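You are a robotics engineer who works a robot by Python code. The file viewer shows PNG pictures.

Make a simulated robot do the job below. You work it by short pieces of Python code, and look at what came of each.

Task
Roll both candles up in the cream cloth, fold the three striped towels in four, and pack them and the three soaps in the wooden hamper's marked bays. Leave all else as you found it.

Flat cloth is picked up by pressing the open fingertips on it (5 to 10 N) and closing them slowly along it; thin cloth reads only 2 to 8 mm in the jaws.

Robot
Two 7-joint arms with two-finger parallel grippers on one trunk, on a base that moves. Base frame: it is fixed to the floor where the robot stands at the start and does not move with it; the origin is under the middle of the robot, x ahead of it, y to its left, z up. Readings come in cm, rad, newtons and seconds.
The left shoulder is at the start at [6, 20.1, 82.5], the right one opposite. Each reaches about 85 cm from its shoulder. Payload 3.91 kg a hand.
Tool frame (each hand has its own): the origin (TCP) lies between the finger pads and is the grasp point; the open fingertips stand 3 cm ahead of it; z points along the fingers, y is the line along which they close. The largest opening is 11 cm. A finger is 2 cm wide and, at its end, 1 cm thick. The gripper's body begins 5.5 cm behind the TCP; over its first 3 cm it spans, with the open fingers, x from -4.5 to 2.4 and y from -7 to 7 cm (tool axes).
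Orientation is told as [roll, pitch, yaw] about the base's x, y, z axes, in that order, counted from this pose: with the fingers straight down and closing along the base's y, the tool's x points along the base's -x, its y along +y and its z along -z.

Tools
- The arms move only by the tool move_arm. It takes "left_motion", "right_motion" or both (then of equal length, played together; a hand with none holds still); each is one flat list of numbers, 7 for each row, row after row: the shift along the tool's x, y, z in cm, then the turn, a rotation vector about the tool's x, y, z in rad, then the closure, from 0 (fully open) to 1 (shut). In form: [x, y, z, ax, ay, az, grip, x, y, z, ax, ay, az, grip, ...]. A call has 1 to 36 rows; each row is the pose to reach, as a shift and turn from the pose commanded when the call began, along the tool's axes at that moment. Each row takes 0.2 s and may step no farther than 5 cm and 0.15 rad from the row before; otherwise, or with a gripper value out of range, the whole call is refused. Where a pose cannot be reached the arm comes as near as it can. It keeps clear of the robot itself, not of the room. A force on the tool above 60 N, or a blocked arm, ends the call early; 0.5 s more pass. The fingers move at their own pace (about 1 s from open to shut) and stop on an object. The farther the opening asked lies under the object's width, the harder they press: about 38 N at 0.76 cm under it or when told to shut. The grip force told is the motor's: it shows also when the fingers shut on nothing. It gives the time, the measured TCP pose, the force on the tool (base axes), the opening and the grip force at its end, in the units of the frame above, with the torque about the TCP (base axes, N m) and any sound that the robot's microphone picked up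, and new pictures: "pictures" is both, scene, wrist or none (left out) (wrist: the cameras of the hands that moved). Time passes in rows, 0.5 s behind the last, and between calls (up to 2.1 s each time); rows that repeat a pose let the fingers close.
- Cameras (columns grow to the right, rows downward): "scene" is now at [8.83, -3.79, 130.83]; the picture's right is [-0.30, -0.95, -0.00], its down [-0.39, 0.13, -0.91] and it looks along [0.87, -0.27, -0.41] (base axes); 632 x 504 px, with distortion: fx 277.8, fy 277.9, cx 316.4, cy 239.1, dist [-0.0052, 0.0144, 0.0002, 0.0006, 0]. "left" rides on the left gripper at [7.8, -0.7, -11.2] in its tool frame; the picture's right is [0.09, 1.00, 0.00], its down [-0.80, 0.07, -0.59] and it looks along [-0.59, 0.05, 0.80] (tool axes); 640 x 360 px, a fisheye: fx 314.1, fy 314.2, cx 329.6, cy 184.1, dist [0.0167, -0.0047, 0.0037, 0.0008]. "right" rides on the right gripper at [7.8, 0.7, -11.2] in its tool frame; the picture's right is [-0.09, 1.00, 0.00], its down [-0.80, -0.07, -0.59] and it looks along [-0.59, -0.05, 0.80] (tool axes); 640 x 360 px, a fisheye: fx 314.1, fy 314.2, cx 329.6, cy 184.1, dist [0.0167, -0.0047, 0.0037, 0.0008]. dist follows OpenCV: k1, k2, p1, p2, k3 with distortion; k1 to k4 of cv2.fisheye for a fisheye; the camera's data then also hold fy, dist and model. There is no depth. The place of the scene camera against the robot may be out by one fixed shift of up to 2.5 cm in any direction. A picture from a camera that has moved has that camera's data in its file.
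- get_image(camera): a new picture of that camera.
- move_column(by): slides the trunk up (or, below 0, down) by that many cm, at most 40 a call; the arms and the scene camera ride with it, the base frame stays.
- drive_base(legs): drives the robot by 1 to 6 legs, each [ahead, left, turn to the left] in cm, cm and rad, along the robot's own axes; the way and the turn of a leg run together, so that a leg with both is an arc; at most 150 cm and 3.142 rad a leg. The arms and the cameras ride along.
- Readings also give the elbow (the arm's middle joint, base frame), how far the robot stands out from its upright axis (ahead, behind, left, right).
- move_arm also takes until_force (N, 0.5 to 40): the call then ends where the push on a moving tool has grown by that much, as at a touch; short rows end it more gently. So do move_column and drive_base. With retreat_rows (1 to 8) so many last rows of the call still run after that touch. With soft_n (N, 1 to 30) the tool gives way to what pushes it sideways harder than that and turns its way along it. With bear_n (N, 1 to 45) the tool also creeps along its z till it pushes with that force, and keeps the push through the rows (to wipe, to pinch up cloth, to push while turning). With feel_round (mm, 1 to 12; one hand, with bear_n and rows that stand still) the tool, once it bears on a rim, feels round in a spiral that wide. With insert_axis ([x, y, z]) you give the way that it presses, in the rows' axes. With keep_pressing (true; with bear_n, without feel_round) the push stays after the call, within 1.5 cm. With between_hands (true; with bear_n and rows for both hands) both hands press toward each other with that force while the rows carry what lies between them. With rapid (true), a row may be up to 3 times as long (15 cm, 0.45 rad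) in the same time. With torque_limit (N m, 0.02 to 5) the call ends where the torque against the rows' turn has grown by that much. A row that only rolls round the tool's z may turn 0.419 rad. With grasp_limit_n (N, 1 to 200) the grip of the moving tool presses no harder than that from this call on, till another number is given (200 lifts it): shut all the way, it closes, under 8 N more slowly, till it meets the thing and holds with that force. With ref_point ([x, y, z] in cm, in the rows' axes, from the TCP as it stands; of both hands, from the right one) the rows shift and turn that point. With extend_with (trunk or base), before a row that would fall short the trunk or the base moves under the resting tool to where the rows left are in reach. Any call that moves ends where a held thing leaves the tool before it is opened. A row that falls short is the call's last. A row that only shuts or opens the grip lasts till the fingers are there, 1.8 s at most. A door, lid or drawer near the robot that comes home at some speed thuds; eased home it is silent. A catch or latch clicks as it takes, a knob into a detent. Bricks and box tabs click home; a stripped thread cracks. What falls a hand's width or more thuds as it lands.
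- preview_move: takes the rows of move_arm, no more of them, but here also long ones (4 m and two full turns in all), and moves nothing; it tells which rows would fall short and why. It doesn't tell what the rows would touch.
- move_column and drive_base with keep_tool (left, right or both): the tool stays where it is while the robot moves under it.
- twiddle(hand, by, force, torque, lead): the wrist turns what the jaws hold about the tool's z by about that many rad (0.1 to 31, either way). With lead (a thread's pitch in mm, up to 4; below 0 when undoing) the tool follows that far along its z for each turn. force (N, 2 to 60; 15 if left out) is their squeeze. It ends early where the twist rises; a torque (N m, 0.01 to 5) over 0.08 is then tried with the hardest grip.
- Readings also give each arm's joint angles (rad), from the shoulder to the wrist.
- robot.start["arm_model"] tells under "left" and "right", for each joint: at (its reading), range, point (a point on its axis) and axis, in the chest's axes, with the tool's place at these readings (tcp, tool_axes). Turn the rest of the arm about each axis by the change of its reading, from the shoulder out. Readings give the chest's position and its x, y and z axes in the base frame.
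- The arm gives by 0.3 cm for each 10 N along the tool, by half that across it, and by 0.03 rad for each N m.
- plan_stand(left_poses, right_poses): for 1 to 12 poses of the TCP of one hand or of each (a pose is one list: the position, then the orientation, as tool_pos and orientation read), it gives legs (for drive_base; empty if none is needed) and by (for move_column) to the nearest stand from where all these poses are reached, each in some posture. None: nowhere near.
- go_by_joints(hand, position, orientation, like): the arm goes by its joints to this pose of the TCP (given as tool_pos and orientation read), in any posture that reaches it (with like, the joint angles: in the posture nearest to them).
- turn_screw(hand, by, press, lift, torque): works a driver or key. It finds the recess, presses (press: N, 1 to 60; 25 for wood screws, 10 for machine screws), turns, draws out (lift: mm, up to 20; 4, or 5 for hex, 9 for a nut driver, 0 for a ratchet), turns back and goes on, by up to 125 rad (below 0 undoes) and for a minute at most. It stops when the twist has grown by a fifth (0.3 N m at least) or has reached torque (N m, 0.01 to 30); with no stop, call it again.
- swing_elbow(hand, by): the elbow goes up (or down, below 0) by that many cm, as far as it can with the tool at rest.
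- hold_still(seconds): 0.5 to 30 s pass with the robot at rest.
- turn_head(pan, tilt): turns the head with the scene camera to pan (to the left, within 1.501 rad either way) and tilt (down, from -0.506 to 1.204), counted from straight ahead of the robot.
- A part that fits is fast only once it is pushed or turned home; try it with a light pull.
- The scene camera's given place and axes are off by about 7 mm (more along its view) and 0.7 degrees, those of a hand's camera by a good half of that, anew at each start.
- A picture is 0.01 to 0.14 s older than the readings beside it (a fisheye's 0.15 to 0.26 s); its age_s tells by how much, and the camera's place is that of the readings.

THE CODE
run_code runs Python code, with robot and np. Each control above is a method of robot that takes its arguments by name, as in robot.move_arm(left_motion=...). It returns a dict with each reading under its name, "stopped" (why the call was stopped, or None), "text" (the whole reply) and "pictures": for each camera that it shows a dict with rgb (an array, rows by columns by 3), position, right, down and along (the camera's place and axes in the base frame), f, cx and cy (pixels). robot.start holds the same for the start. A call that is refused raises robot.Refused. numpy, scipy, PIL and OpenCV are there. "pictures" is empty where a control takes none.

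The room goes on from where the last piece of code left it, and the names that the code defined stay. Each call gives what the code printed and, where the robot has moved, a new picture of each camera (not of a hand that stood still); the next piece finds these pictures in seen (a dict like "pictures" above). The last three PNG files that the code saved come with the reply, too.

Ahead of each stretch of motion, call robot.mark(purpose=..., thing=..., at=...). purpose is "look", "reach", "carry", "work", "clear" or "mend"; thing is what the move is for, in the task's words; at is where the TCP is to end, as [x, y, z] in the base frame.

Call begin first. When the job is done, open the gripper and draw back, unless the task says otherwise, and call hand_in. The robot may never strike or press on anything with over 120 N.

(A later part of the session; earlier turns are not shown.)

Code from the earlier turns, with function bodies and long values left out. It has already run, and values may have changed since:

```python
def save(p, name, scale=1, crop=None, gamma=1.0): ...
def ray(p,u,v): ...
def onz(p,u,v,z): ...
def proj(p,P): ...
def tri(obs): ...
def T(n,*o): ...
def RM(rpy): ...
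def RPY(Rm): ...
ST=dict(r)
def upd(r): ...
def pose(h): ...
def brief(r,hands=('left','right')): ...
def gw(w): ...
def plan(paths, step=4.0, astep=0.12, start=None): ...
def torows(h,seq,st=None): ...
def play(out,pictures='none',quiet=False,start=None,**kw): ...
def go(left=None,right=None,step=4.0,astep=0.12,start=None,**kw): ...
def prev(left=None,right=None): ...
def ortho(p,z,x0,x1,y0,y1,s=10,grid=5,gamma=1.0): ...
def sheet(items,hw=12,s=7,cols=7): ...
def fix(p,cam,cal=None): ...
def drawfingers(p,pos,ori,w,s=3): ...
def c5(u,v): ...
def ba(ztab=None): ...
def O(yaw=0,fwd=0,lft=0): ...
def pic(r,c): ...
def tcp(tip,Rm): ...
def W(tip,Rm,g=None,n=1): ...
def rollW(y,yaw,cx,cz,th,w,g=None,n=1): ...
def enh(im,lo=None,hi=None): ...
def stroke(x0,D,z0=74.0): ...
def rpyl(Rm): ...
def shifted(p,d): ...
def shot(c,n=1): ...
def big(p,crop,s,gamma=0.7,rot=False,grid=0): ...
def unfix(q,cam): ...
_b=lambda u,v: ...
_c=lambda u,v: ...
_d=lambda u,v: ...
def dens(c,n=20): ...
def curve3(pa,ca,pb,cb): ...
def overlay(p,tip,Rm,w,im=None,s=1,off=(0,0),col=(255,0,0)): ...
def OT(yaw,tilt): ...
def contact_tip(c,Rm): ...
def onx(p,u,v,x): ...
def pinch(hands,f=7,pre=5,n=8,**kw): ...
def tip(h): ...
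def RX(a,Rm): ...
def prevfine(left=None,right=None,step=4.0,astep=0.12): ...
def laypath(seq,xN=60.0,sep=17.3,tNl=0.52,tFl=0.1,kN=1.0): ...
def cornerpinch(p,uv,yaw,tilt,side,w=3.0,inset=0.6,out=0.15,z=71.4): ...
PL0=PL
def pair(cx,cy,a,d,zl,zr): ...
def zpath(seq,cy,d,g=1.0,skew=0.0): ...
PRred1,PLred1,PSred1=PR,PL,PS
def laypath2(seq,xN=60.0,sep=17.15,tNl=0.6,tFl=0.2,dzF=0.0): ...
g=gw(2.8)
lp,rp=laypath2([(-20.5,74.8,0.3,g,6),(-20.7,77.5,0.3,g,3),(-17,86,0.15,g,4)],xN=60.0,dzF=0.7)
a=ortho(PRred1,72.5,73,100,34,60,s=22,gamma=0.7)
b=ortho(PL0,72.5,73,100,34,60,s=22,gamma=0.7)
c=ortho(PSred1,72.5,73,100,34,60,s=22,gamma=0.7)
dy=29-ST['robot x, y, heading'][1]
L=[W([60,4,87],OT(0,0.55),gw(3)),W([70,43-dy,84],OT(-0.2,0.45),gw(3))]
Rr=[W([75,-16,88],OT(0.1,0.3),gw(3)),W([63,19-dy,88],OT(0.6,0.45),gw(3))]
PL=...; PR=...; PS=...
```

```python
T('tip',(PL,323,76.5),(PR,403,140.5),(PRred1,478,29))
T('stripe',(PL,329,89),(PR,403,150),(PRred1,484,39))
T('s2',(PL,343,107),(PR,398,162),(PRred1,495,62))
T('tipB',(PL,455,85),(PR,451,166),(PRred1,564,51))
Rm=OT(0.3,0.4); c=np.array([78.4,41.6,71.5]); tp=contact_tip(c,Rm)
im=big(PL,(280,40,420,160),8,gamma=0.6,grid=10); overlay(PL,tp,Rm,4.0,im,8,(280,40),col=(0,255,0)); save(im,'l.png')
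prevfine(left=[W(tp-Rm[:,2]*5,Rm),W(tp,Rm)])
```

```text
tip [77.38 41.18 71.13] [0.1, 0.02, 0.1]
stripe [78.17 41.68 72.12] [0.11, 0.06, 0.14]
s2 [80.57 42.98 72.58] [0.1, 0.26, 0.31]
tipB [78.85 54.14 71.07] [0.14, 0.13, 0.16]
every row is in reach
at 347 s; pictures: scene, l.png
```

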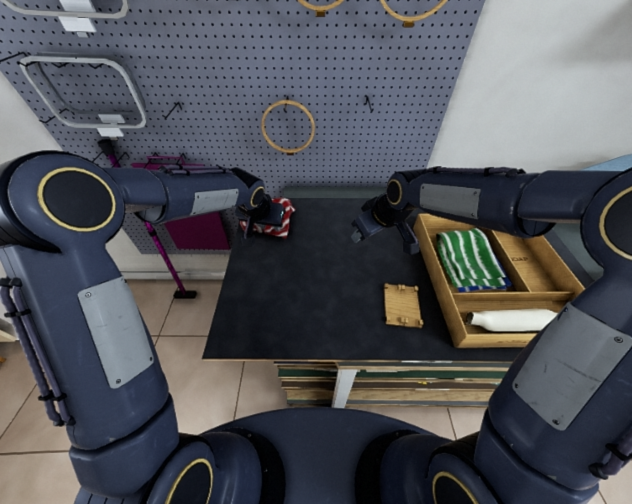

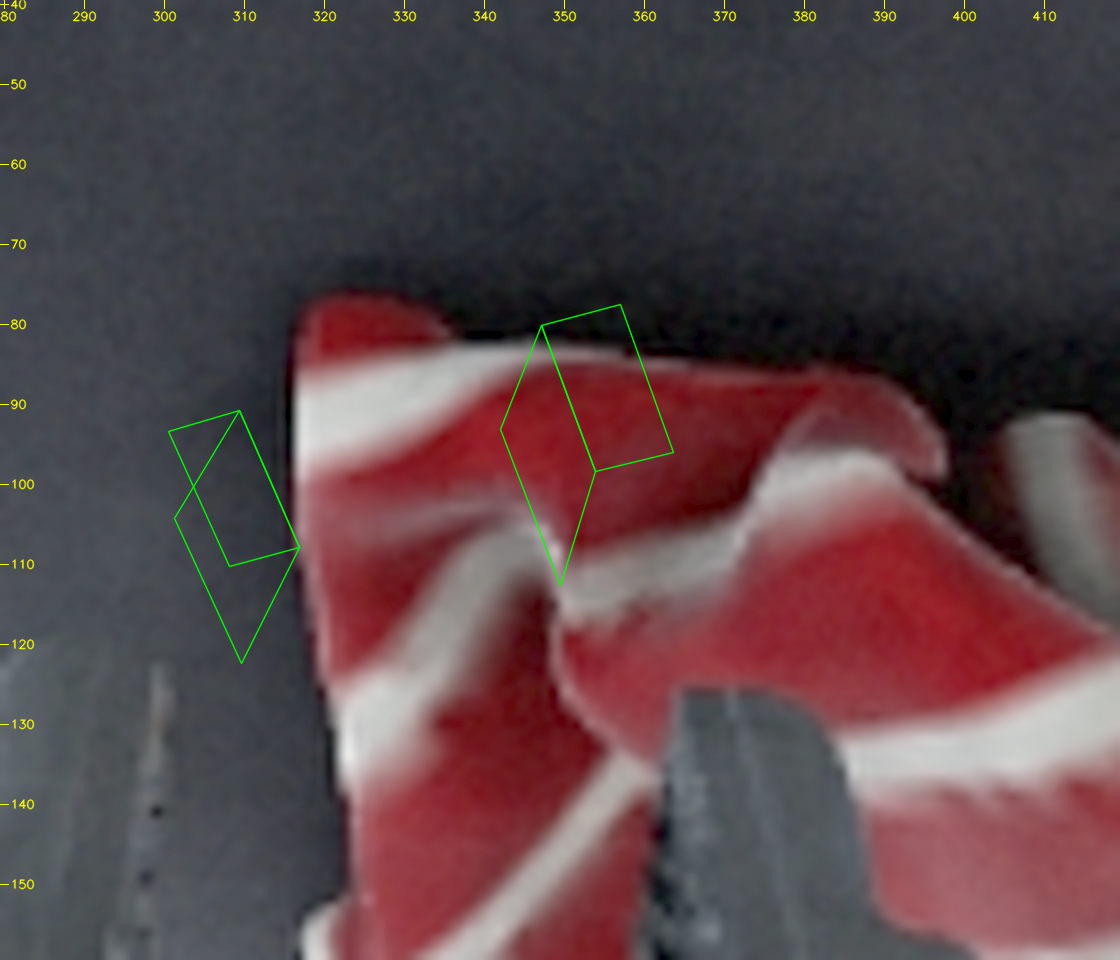

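```python
Rm=OT(0.45,0.4); c=np.array([78.0,41.65,71.3]); tp=contact_tip(c,Rm)
Lp=[W(tp+[-1.2,0,4],Rm,gw(4.4)),W(tp+[-0.2,0,1.0],Rm,gw(4.4),2),W(tp+[0,0,0.1],Rm,gw(4.4),2)]
if prevfine(left=Lp):
    robot.mark(purpose="reach",thing="red towel",at=list(tcp(tp,Rm)))
    r=go(left=Lp,step=3)
    r=pinch(['left'],f=5,pre=2,n=7)
    PL=shot('left',3); save(big(PL,(200,40,520,230),3,gamma=0.6,grid=10),'l.png')
```

```text
every row is in reach
left pos [77.79, 41.48, 74.62] ori [0.002, -0.4, 0.449] F [-0.6, -0.2, 0.3] w 4.43 gf 0.0 elb [45.1, 45.3, 110.4]
t 349.3 stopped None
["left joints allow a turn about the tool's z of: [4.189, -2.618]"]
left pos [78.17, 41.64, 74.37] ori [0.0, -0.396, 0.449] F [-3.1, -0.7, 4.9] w 0.3 gf 37.7 elb [45.3, 45.4, 109.9]
t 352.8 stopped None
["left joints allow a turn about the tool's z of: [4.189, -2.618]"]
at 353 s; pictures: scene, left, l.png
```

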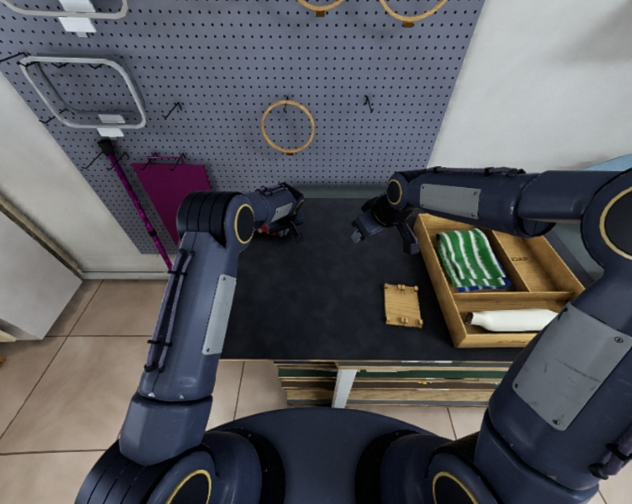

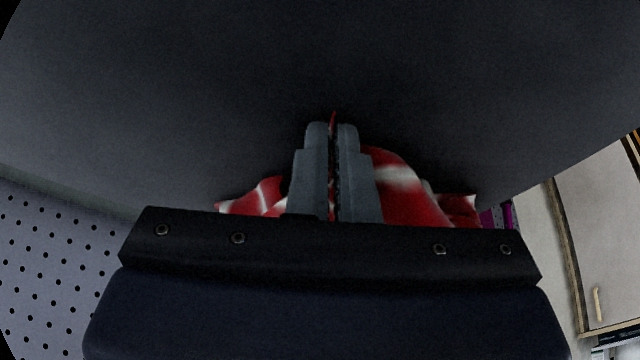

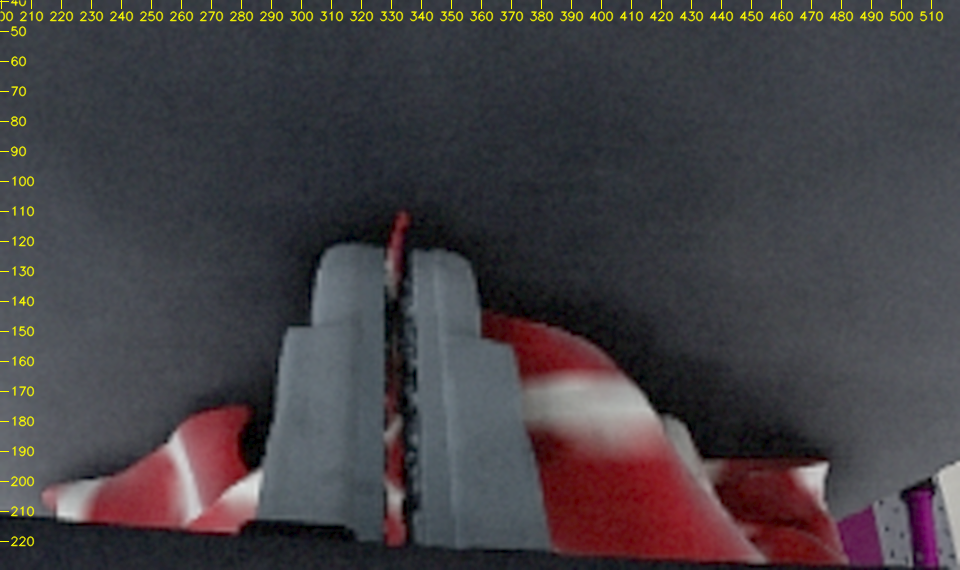

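```python
Lp=[W([77.5,41,78],OT(0.4,0.42),1.0,3),W([73,39,94],OT(0.1,0.6),1.0),W([67,37,111],OT(-0.2,0.8),1.0)]
if prevfine(left=Lp):
    robot.mark(purpose="work",thing="red towel (shake open)",at=list(Lp[-1][0]))
    r=go(left=Lp,step=3.5)
    PS=shot('scene',4); PL=shot('left',3); PR=shot('right',3)
    save(big(PS,(200,110,380,290),6,grid=10),'s.png'); save(big(PR,(200,0,640,230),3,grid=20),'r.png')
```

```text
every row is in reach
left pos [64.67, 37.43, 112.9] ori [0.003, -0.799, -0.202] F [-0.8, -0.1, -0.1] w 0.3 gf 38.2 elb [23.0, 55.9, 127.6]
t 356.2 stopped None
["left joints allow a turn about the tool's z of: [3.665, -3.665]"]
at 357 s; pictures: scene, left, s.png, r.png
```

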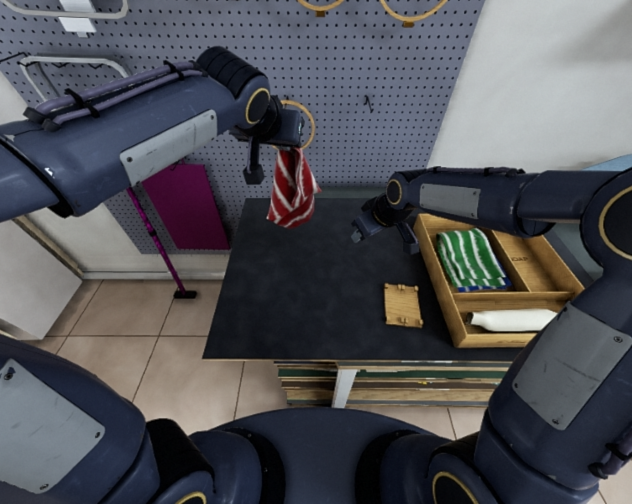

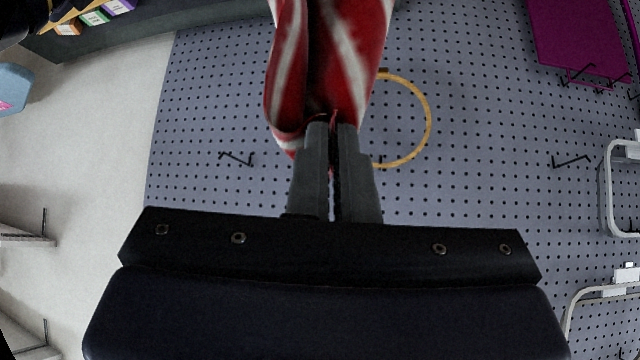

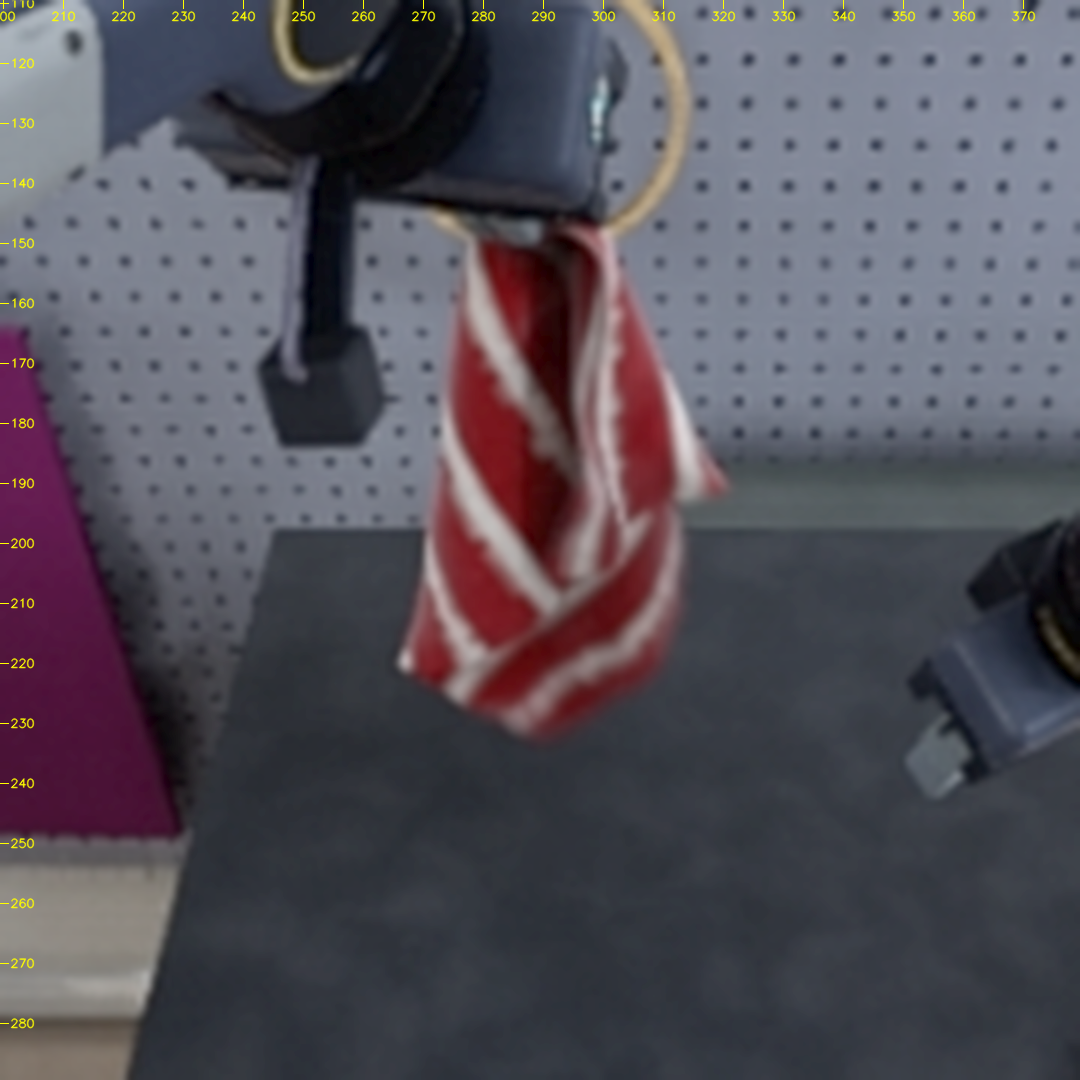

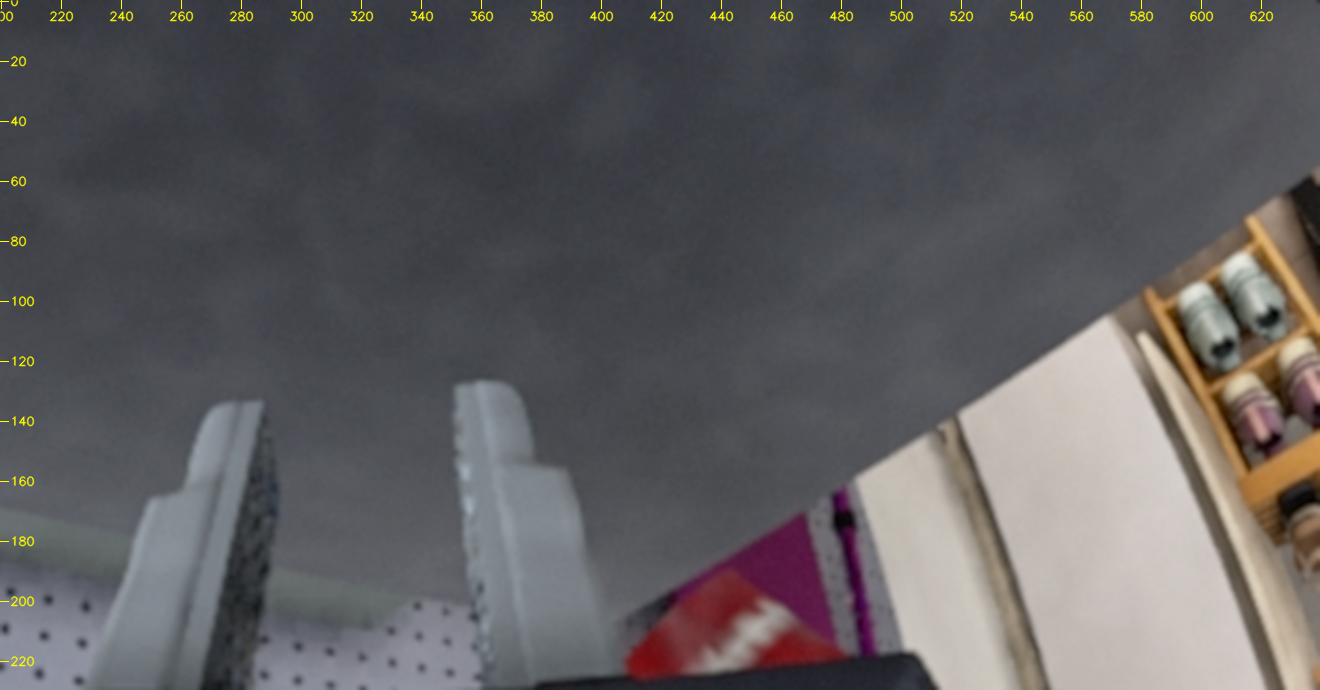

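```python
PS=shot('scene',6); PL=shot('left',4); PR=shot('right',3)
save(big(PS,(240,130,350,260),8,grid=10,gamma=0.6),'s.png'); save(big(PR,(300,100,640,260),3,grid=20),'r.png'); save(big(PL,(220,0,440,200),5,grid=20,gamma=0.55),'l.png')
for uv in[(321,191),(290,233),(266,220),(295,206)]: print(uv,onx(PS,*uv,68),onx(PS,*uv,71))
```

```text
(321, 191) [68.   29.55 98.18] [71.   29.52 95.83]
(290, 233) [68.   37.93 83.5 ] [71.   38.37 80.32]
(266, 220) [68.   43.95 88.41] [71.   44.74 85.51]
(295, 206) [68.   36.   93.39] [71.   36.34 90.77]
at 359 s; pictures: s.png, r.png, l.png
```

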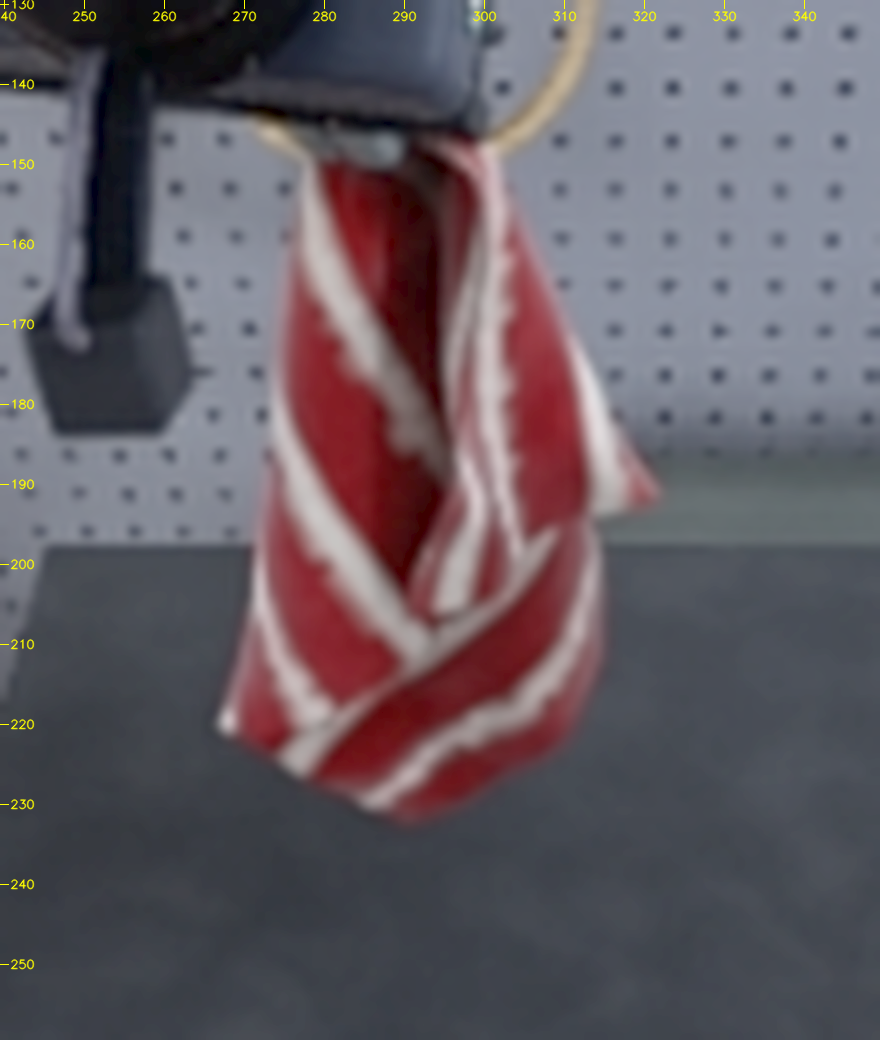

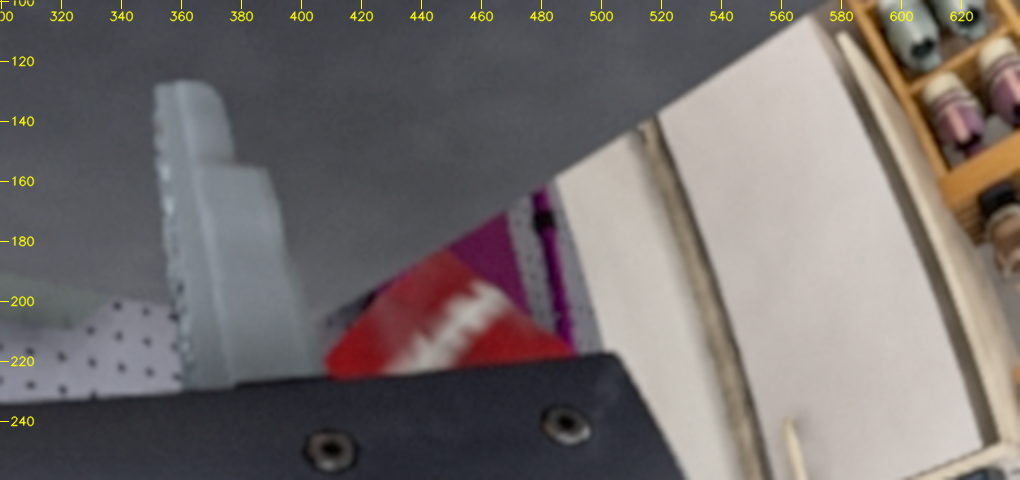

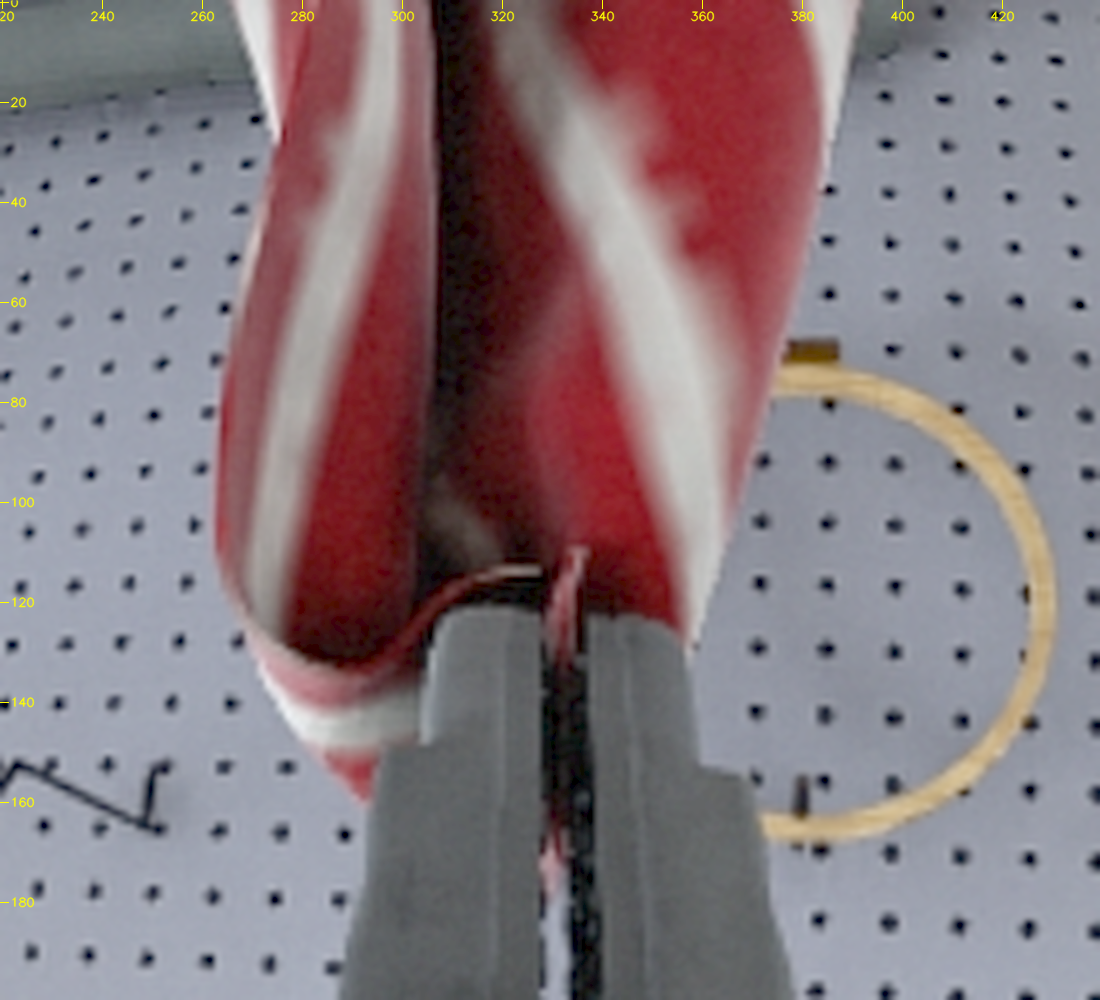

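```python
t0=tip('left'); R0=pose('left')[1]
Lp=[W(t0+[0,0,9],R0,1.0,1),W(t0+[0,0,-5],R0,1.0,1),W(t0+[0,0,9],R0,1.0,1),W(t0+[0,0,-5],R0,1.0,1),W(t0+[0,0,3],R0,1.0,1),W(t0+[0,0,3],R0,1.0,2)]
if prevfine(left=Lp,step=15):
    robot.mark(purpose="work",thing="red towel (shake open)",at=list(Lp[-1][0]))
    r=go(left=Lp,step=15,rapid=True)
    PS=shot('scene',6); PL=shot('left',4); PR=shot('right',3)
    save(big(PS,(230,120,360,270),7,grid=10,gamma=0.6),'s.png')
```

```text
left hand would fall short: row 5, 6, 7, 8, 9, 10, 11, 12, 13 (row 5: joint 4, 6 at its end (1 is at the shoulder); short by 0.3 cm and 0.035 rad; the last pose is in reach with the trunk moved by 15.0 cm; with extend_with the robot looks for a place from which the rows are in reach)
at 360 s; pictures: scene
```

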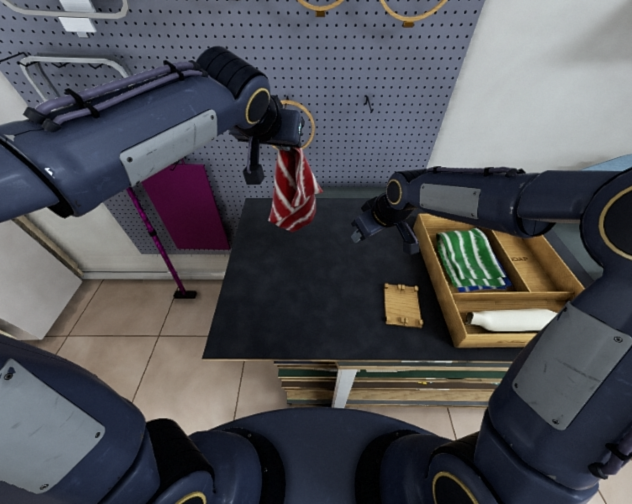

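```python
R0=np.diag([-1.,1,-1])
print(tip('left'),RPY(pose('left')[1]),ST['left_orientation'])
t0=tip('left'); Rs=pose('left')[1]
Lp=[W(t0+[0,0,9],Rs,1.0,1),W(t0+[0,0,-5],Rs,1.0,1),W(t0+[0,0,9],Rs,1.0,1),W(t0+[0,0,-5],Rs,1.0,1),W(t0+[0,0,3],Rs,1.0,1),W(t0+[0,0,3],Rs,1.0,2)]
if prevfine(left=Lp,step=15):
    robot.mark(purpose="work",thing="red towel (shake open)",at=list(Lp[-1][0]))
    r=go(left=Lp,step=15,rapid=True)
    PS=shot('scene',6); PL=shot('left',4); PR=shot('right',3)
    save(big(PS,(230,120,360,270),7,grid=10,gamma=0.6),'s.png')
```

```text
[ 66.78  37.01 110.81] [ 0.  -0.8 -0.2] [0.003, -0.799, -0.202]
every row is in reach
left pos [64.61, 37.46, 115.93] ori [0.005, -0.806, -0.202] F [-0.5, -0.5, 0.0] w 0.3 gf 38.3 elb [22.9, 55.9, 127.6]
t 362.5 stopped None
["left joints allow a turn about the tool's z of: [3.491, -3.491]"]
at 363 s; pictures: scene, left, s.png
```

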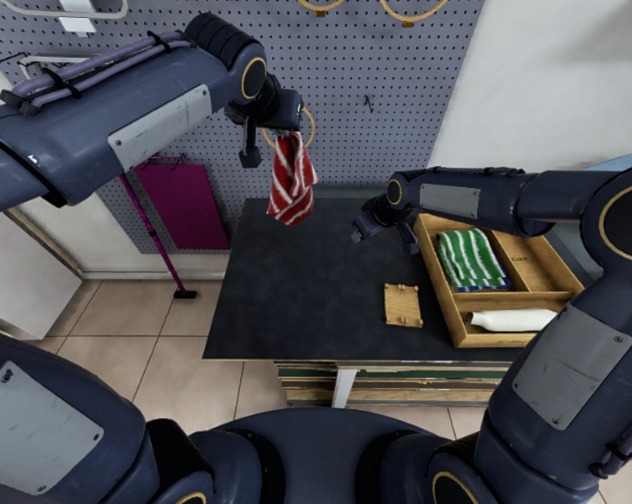

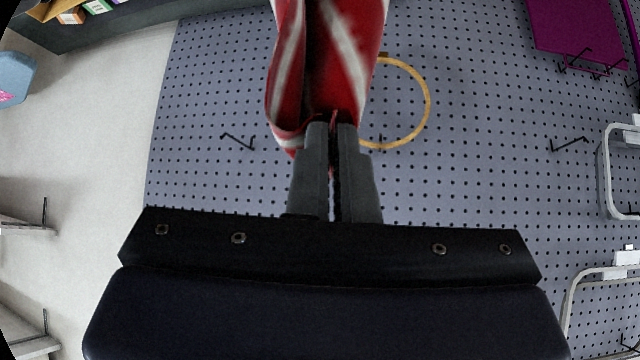

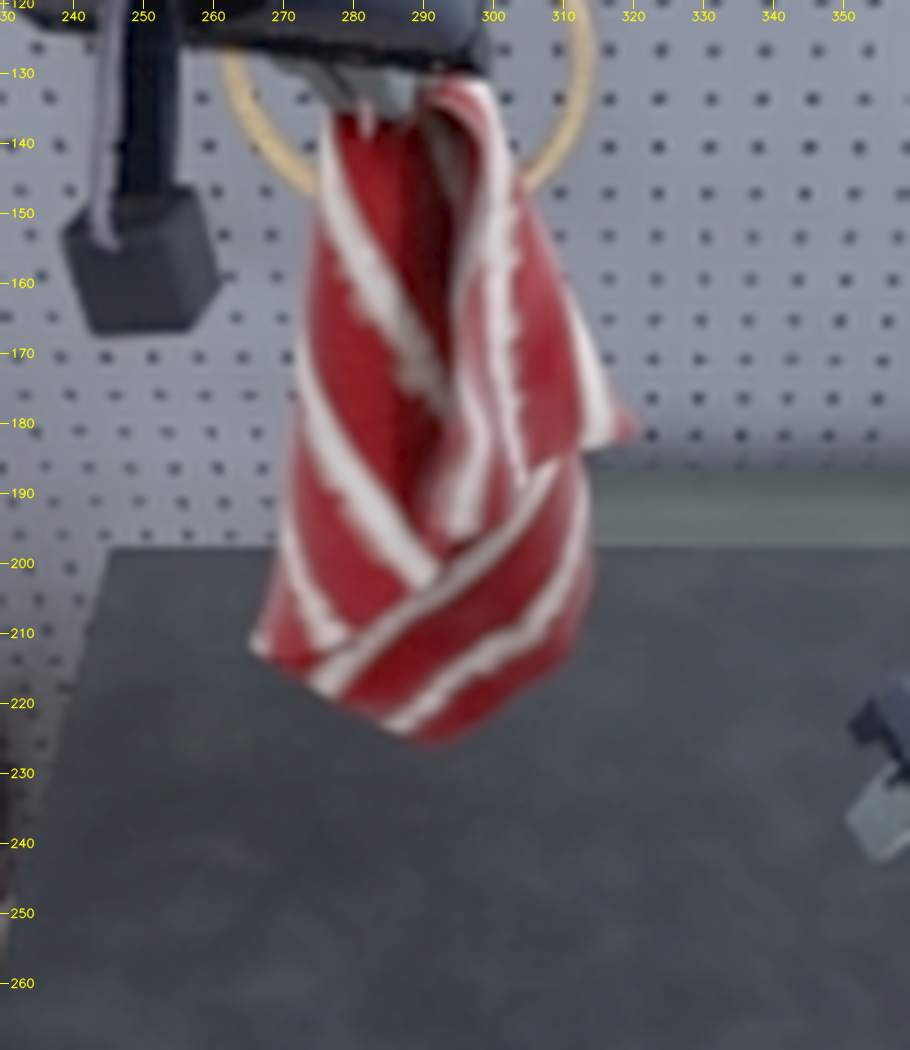

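```python
PS=shot('scene',6); PR=shot('right',3)
save(big(PS,(230,120,360,270),7,grid=10,gamma=0.6),'s.png'); save(big(PR,(380,140,540,250),6,grid=10),'r.png')
```

```text
at 365 s; pictures: s.png, r.png
```

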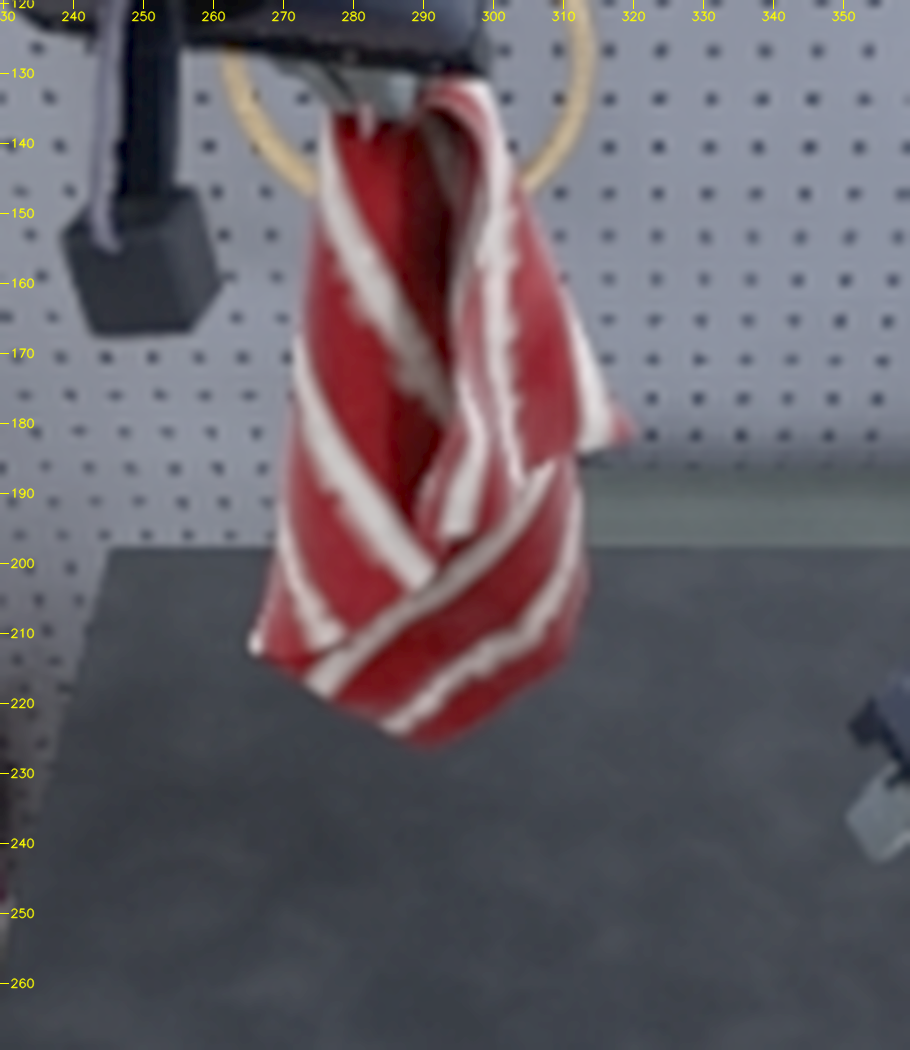

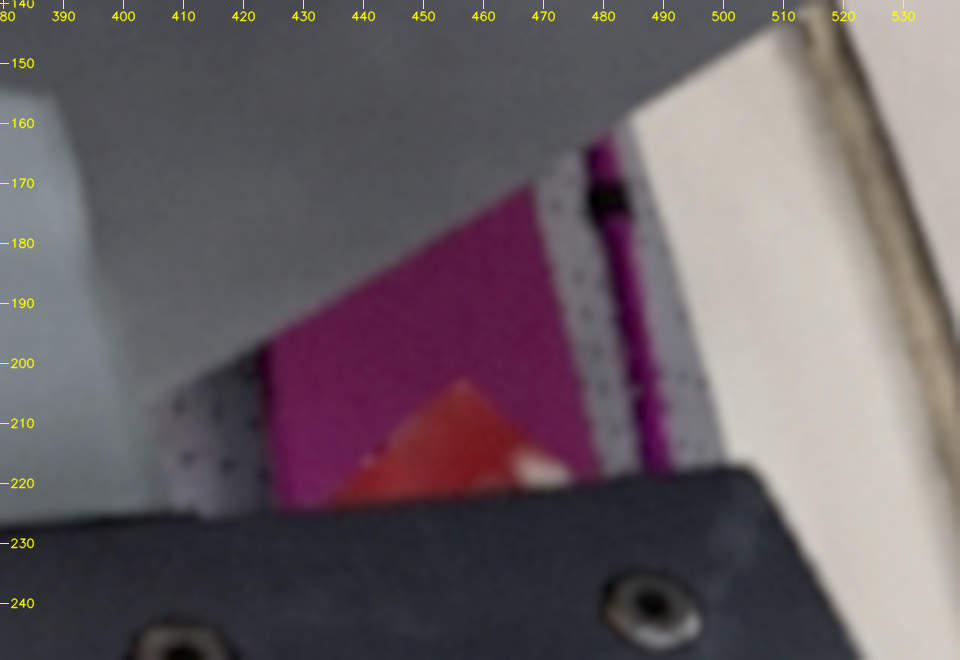

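```python
T("A'",(PS,291,226),(PR,456.5,202.5)); T('s7',(PS,285.5,223.5),(PR,467,216)); print(tip('left'),tip('right'))
```

```text
A' [68.57 37.58 85.54] [0.1, 0.1]
s7 [68.48 38.96 86.72] [0.01, 0.01]
[ 66.73  37.04 113.85] [63.29 19.36 88.04]
at 365 s; pictures: none, as the robot has not moved
```

```python
Lp=[W([60,33,110],OT(-0.1,0.8),1.0,3),W([46,23,104],OT(0.15,0.8),1.0,6),W([46.5,23.2,100.5],OT(0.15,0.8),1.0,3),W([50.5,24.6,96],OT(0.15,0.72),1.0,3),W([58,27.3,90.5],OT(0.15,0.55),1.0,4),W([66,30.2,85.5],OT(0.15,0.4),1.0,4)]
Rp=[W([57,7,87],OT(0.3,0.45),gw(3),3),W([48,2,86],OT(0,0.4),gw(3),6),W([47,2,86],OT(0,0.4),gw(3)),W([46,3,86],OT(-0.1,0.4),gw(3)),W([45,7,85],OT(-0.2,0.4),gw(3)),W([44,13,84],OT(-0.3,0.4),gw(3))]
if prevfine(Lp,Rp,step=3.5):
    robot.mark(purpose="work",thing="red towel (lay a corner flat)",at=list(Lp[-1][0]))
    r=go(Lp,Rp,step=3.5)
    PS=shot('scene',4); PL=shot('left',3); PR=shot('right',3)
    save(big(PR,(250,0,640,230),3.5,grid=20),'r.png'); save(ortho(PR,71.4,38,80,5,50,s=18,gamma=0.7),'o.png')
```

```text
every row is in reach
left pos [64.8, 29.98, 88.19] ori [-0.005, -0.398, 0.147] F [-0.2, 0.0, 0.3] w 0.27 gf 37.8 elb [35.9, 47.0, 121.8]
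right pos [42.82, 13.32, 86.73] ori [0.0, -0.405, -0.302] F [0.1, 0.0, -0.5] w 3.1 gf 0.1 elb [19.4, -0.2, 127.5]
t 370.0 stopped None
["left joints allow a turn about the tool's z of: [4.363, -2.967]", "right joints allow a turn about the tool's z of: [1.396, -4.538]"]
at 370 s; pictures: scene, right, left, r.png, o.png
```

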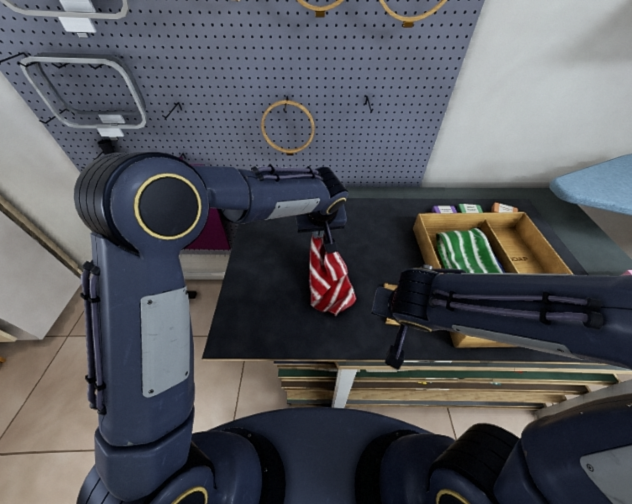

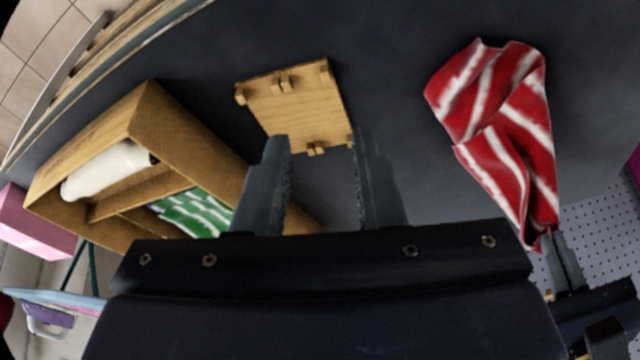

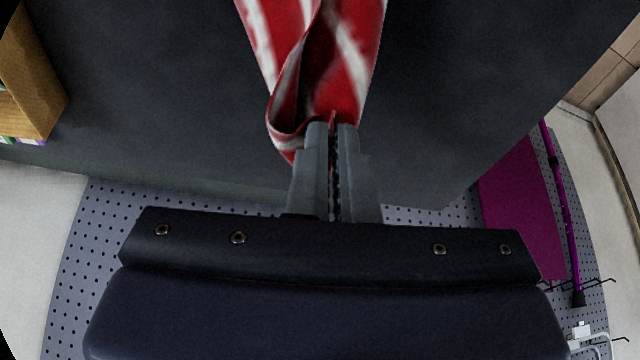

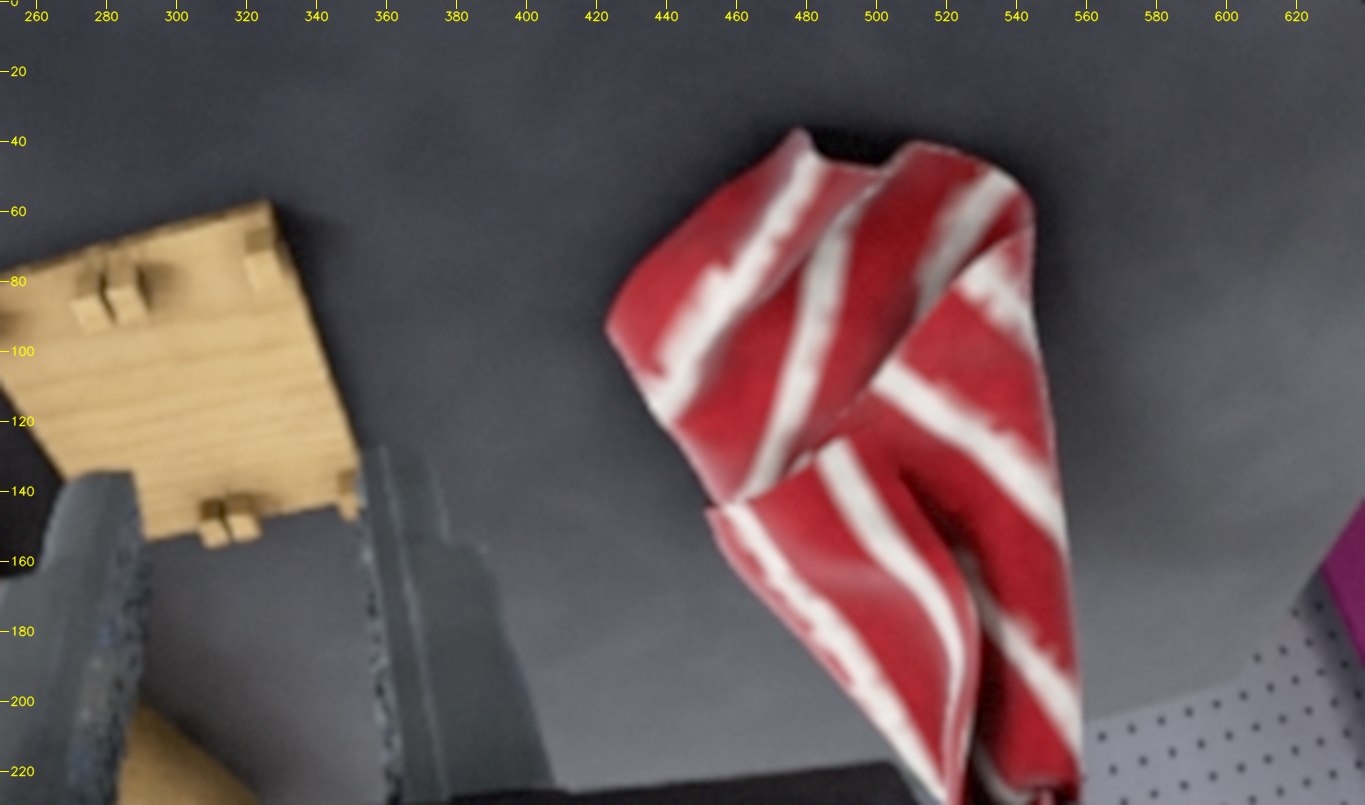

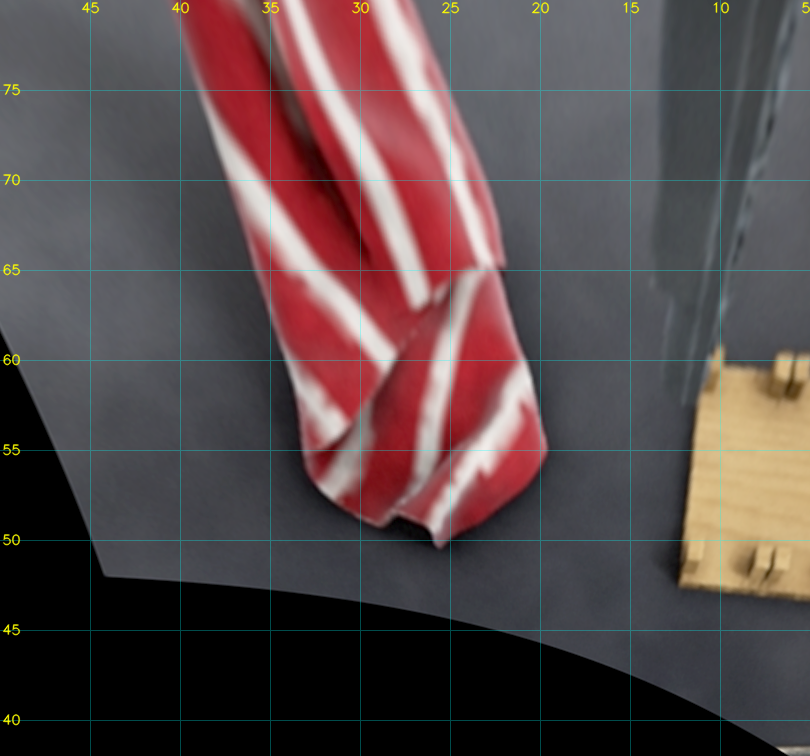

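```python
PRa,PSa=PR,PS
save(big(PS,(295,230,375,330),9,grid=10,gamma=0.6),'s.png')
C,tp,Rm=cornerpinch(PR,(478,36.5),-0.6,0.35,+1)
print(C,tp)
Rp=[W(tp-Rm[:,2]*6.0,Rm,gw(3.2))]
if prevfine(right=Rp+[W(tp,Rm)]):
    robot.mark(purpose="reach",thing="red towel's first corner",at=list(tcp(tp,Rm)))
    r=go(right=Rp,step=3)
    PR=shot('right',3)
    im=big(PR,(200,10,460,200),4.5,grid=10); overlay(PR,tp,Rm,3.2,im,4.5,(200,10),col=(0,255,0)); save(im,'r.png')
```

```text
[49.58 25.65 71.4 ] [51.61 25.89 71.79]
every row is in reach
right pos [49.05, 27.75, 80.2] ori [-0.002, -0.349, -0.604] F [-0.1, 0.2, -0.3] w 3.1 gf 0.0 elb [33.1, 14.5, 123.5]
t 371.7 stopped None
["right joints allow a turn about the tool's z of: [2.618, -5.236]"]
at 372 s; pictures: scene, right, s.png, r.png
```

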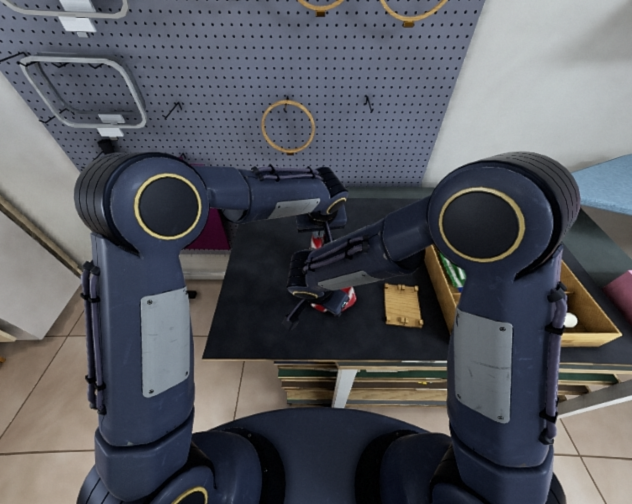

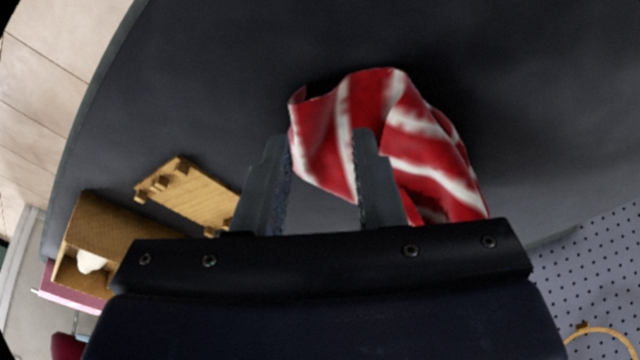

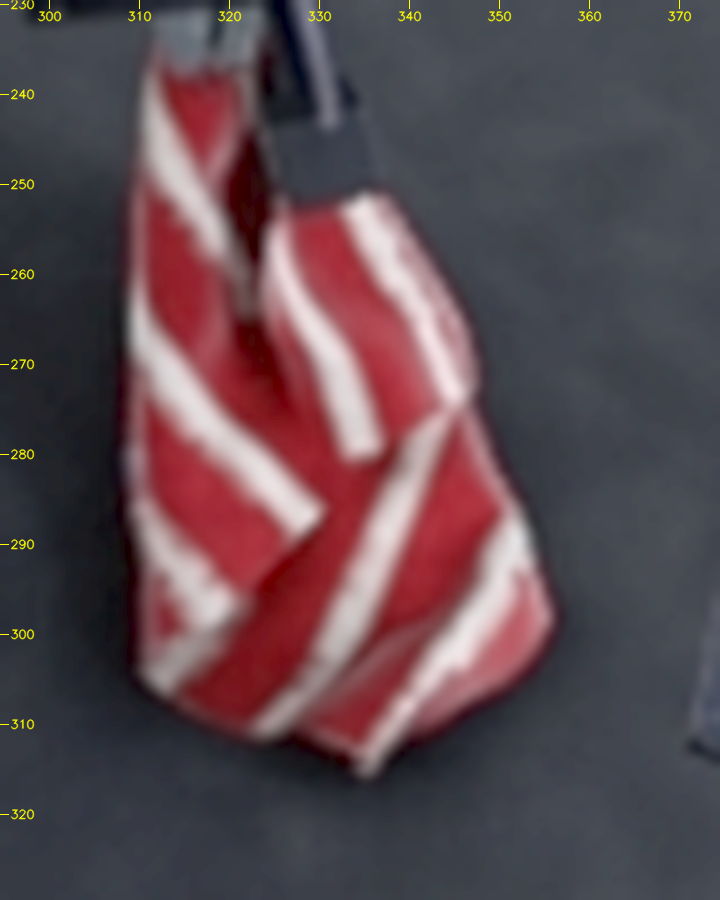

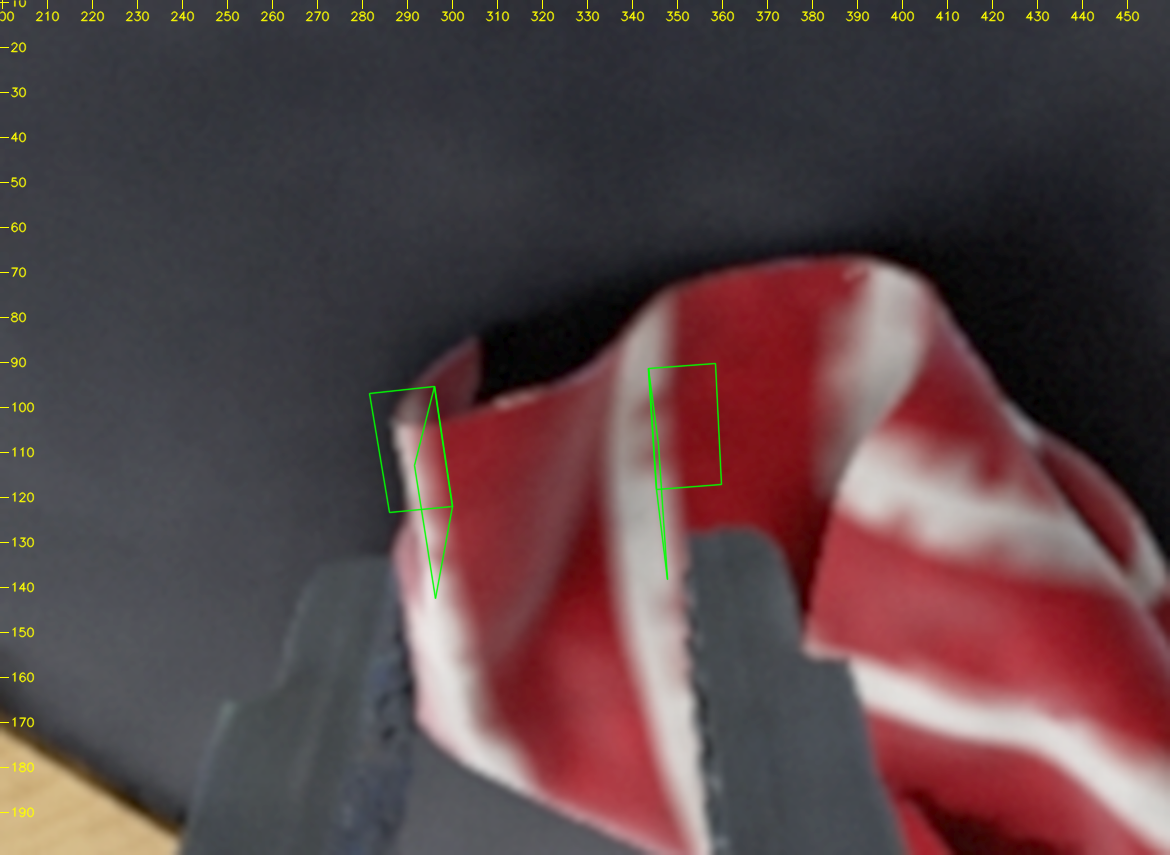

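```python
T('tip',(PR,305.5,85),(PRa,478,36.5))
T('s7',(PR,289,104),(PRa,481,44),(PSa,335,315))
T('s6',(PR,346,75),(PRa,503,46),(PSa,324,311))
T('s6b',(PR,346,75),(PSa,324,311))
T('kink',(PR,292,168),(PRa,423,93),(PSa,356,299))
T('s5',(PR,400,70),(PRa,535,52),(PSa,312,305))
```

```text
tip [50.03 25.84 70.83] [0.0, 0.0]
s7 [49.02 25.37 73.1 ] [0.13, 0.11, 0.21]
s6 [51.26 28.32 70.92] [0.19, 0.33, 0.18]
s6b [51.38 28.28 70.4 ] [0.03, 0.03]
kink [54.72 19.59 71.79] [0.46, 0.12, 0.36]
s5 [52.55 31.61 71.53] [0.07, 0.08, 0.08]
at 372 s; pictures: none, as the robot has not moved
```

```python
Rm=OT(-0.68,0.35); tp=np.array([50.55,24.55,71.9])
im=big(PR,(220,40,400,200),6,grid=10); overlay(PR,tp,Rm,3.6,im,6,(220,40),col=(0,255,0)); save(im,'r0.png')
Rp=[W(tp-Rm[:,2]*3.0,Rm,gw(3.6),2),W(tp,Rm,gw(3.6),3),W(tp,Rm,1.0,5)]
if prevfine(right=Rp):
    r=go(right=Rp,step=3,grasp_limit_n=35)
    PR=shot('right',3); save(big(PR,(200,10,460,230),4,grid=10),'r.png')
```

```text
every row is in reach
right pos [49.79, 25.17, 74.79] ori [-0.005, -0.344, -0.672] F [0.0, 0.2, -0.5] w 0.27 gf 37.8 elb [35.6, 16.7, 121.3]
t 375.1 stopped None
["right joints allow a turn about the tool's z of: [2.443, -5.236]"]
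at 375 s; pictures: scene, right, r0.png, r.png
```

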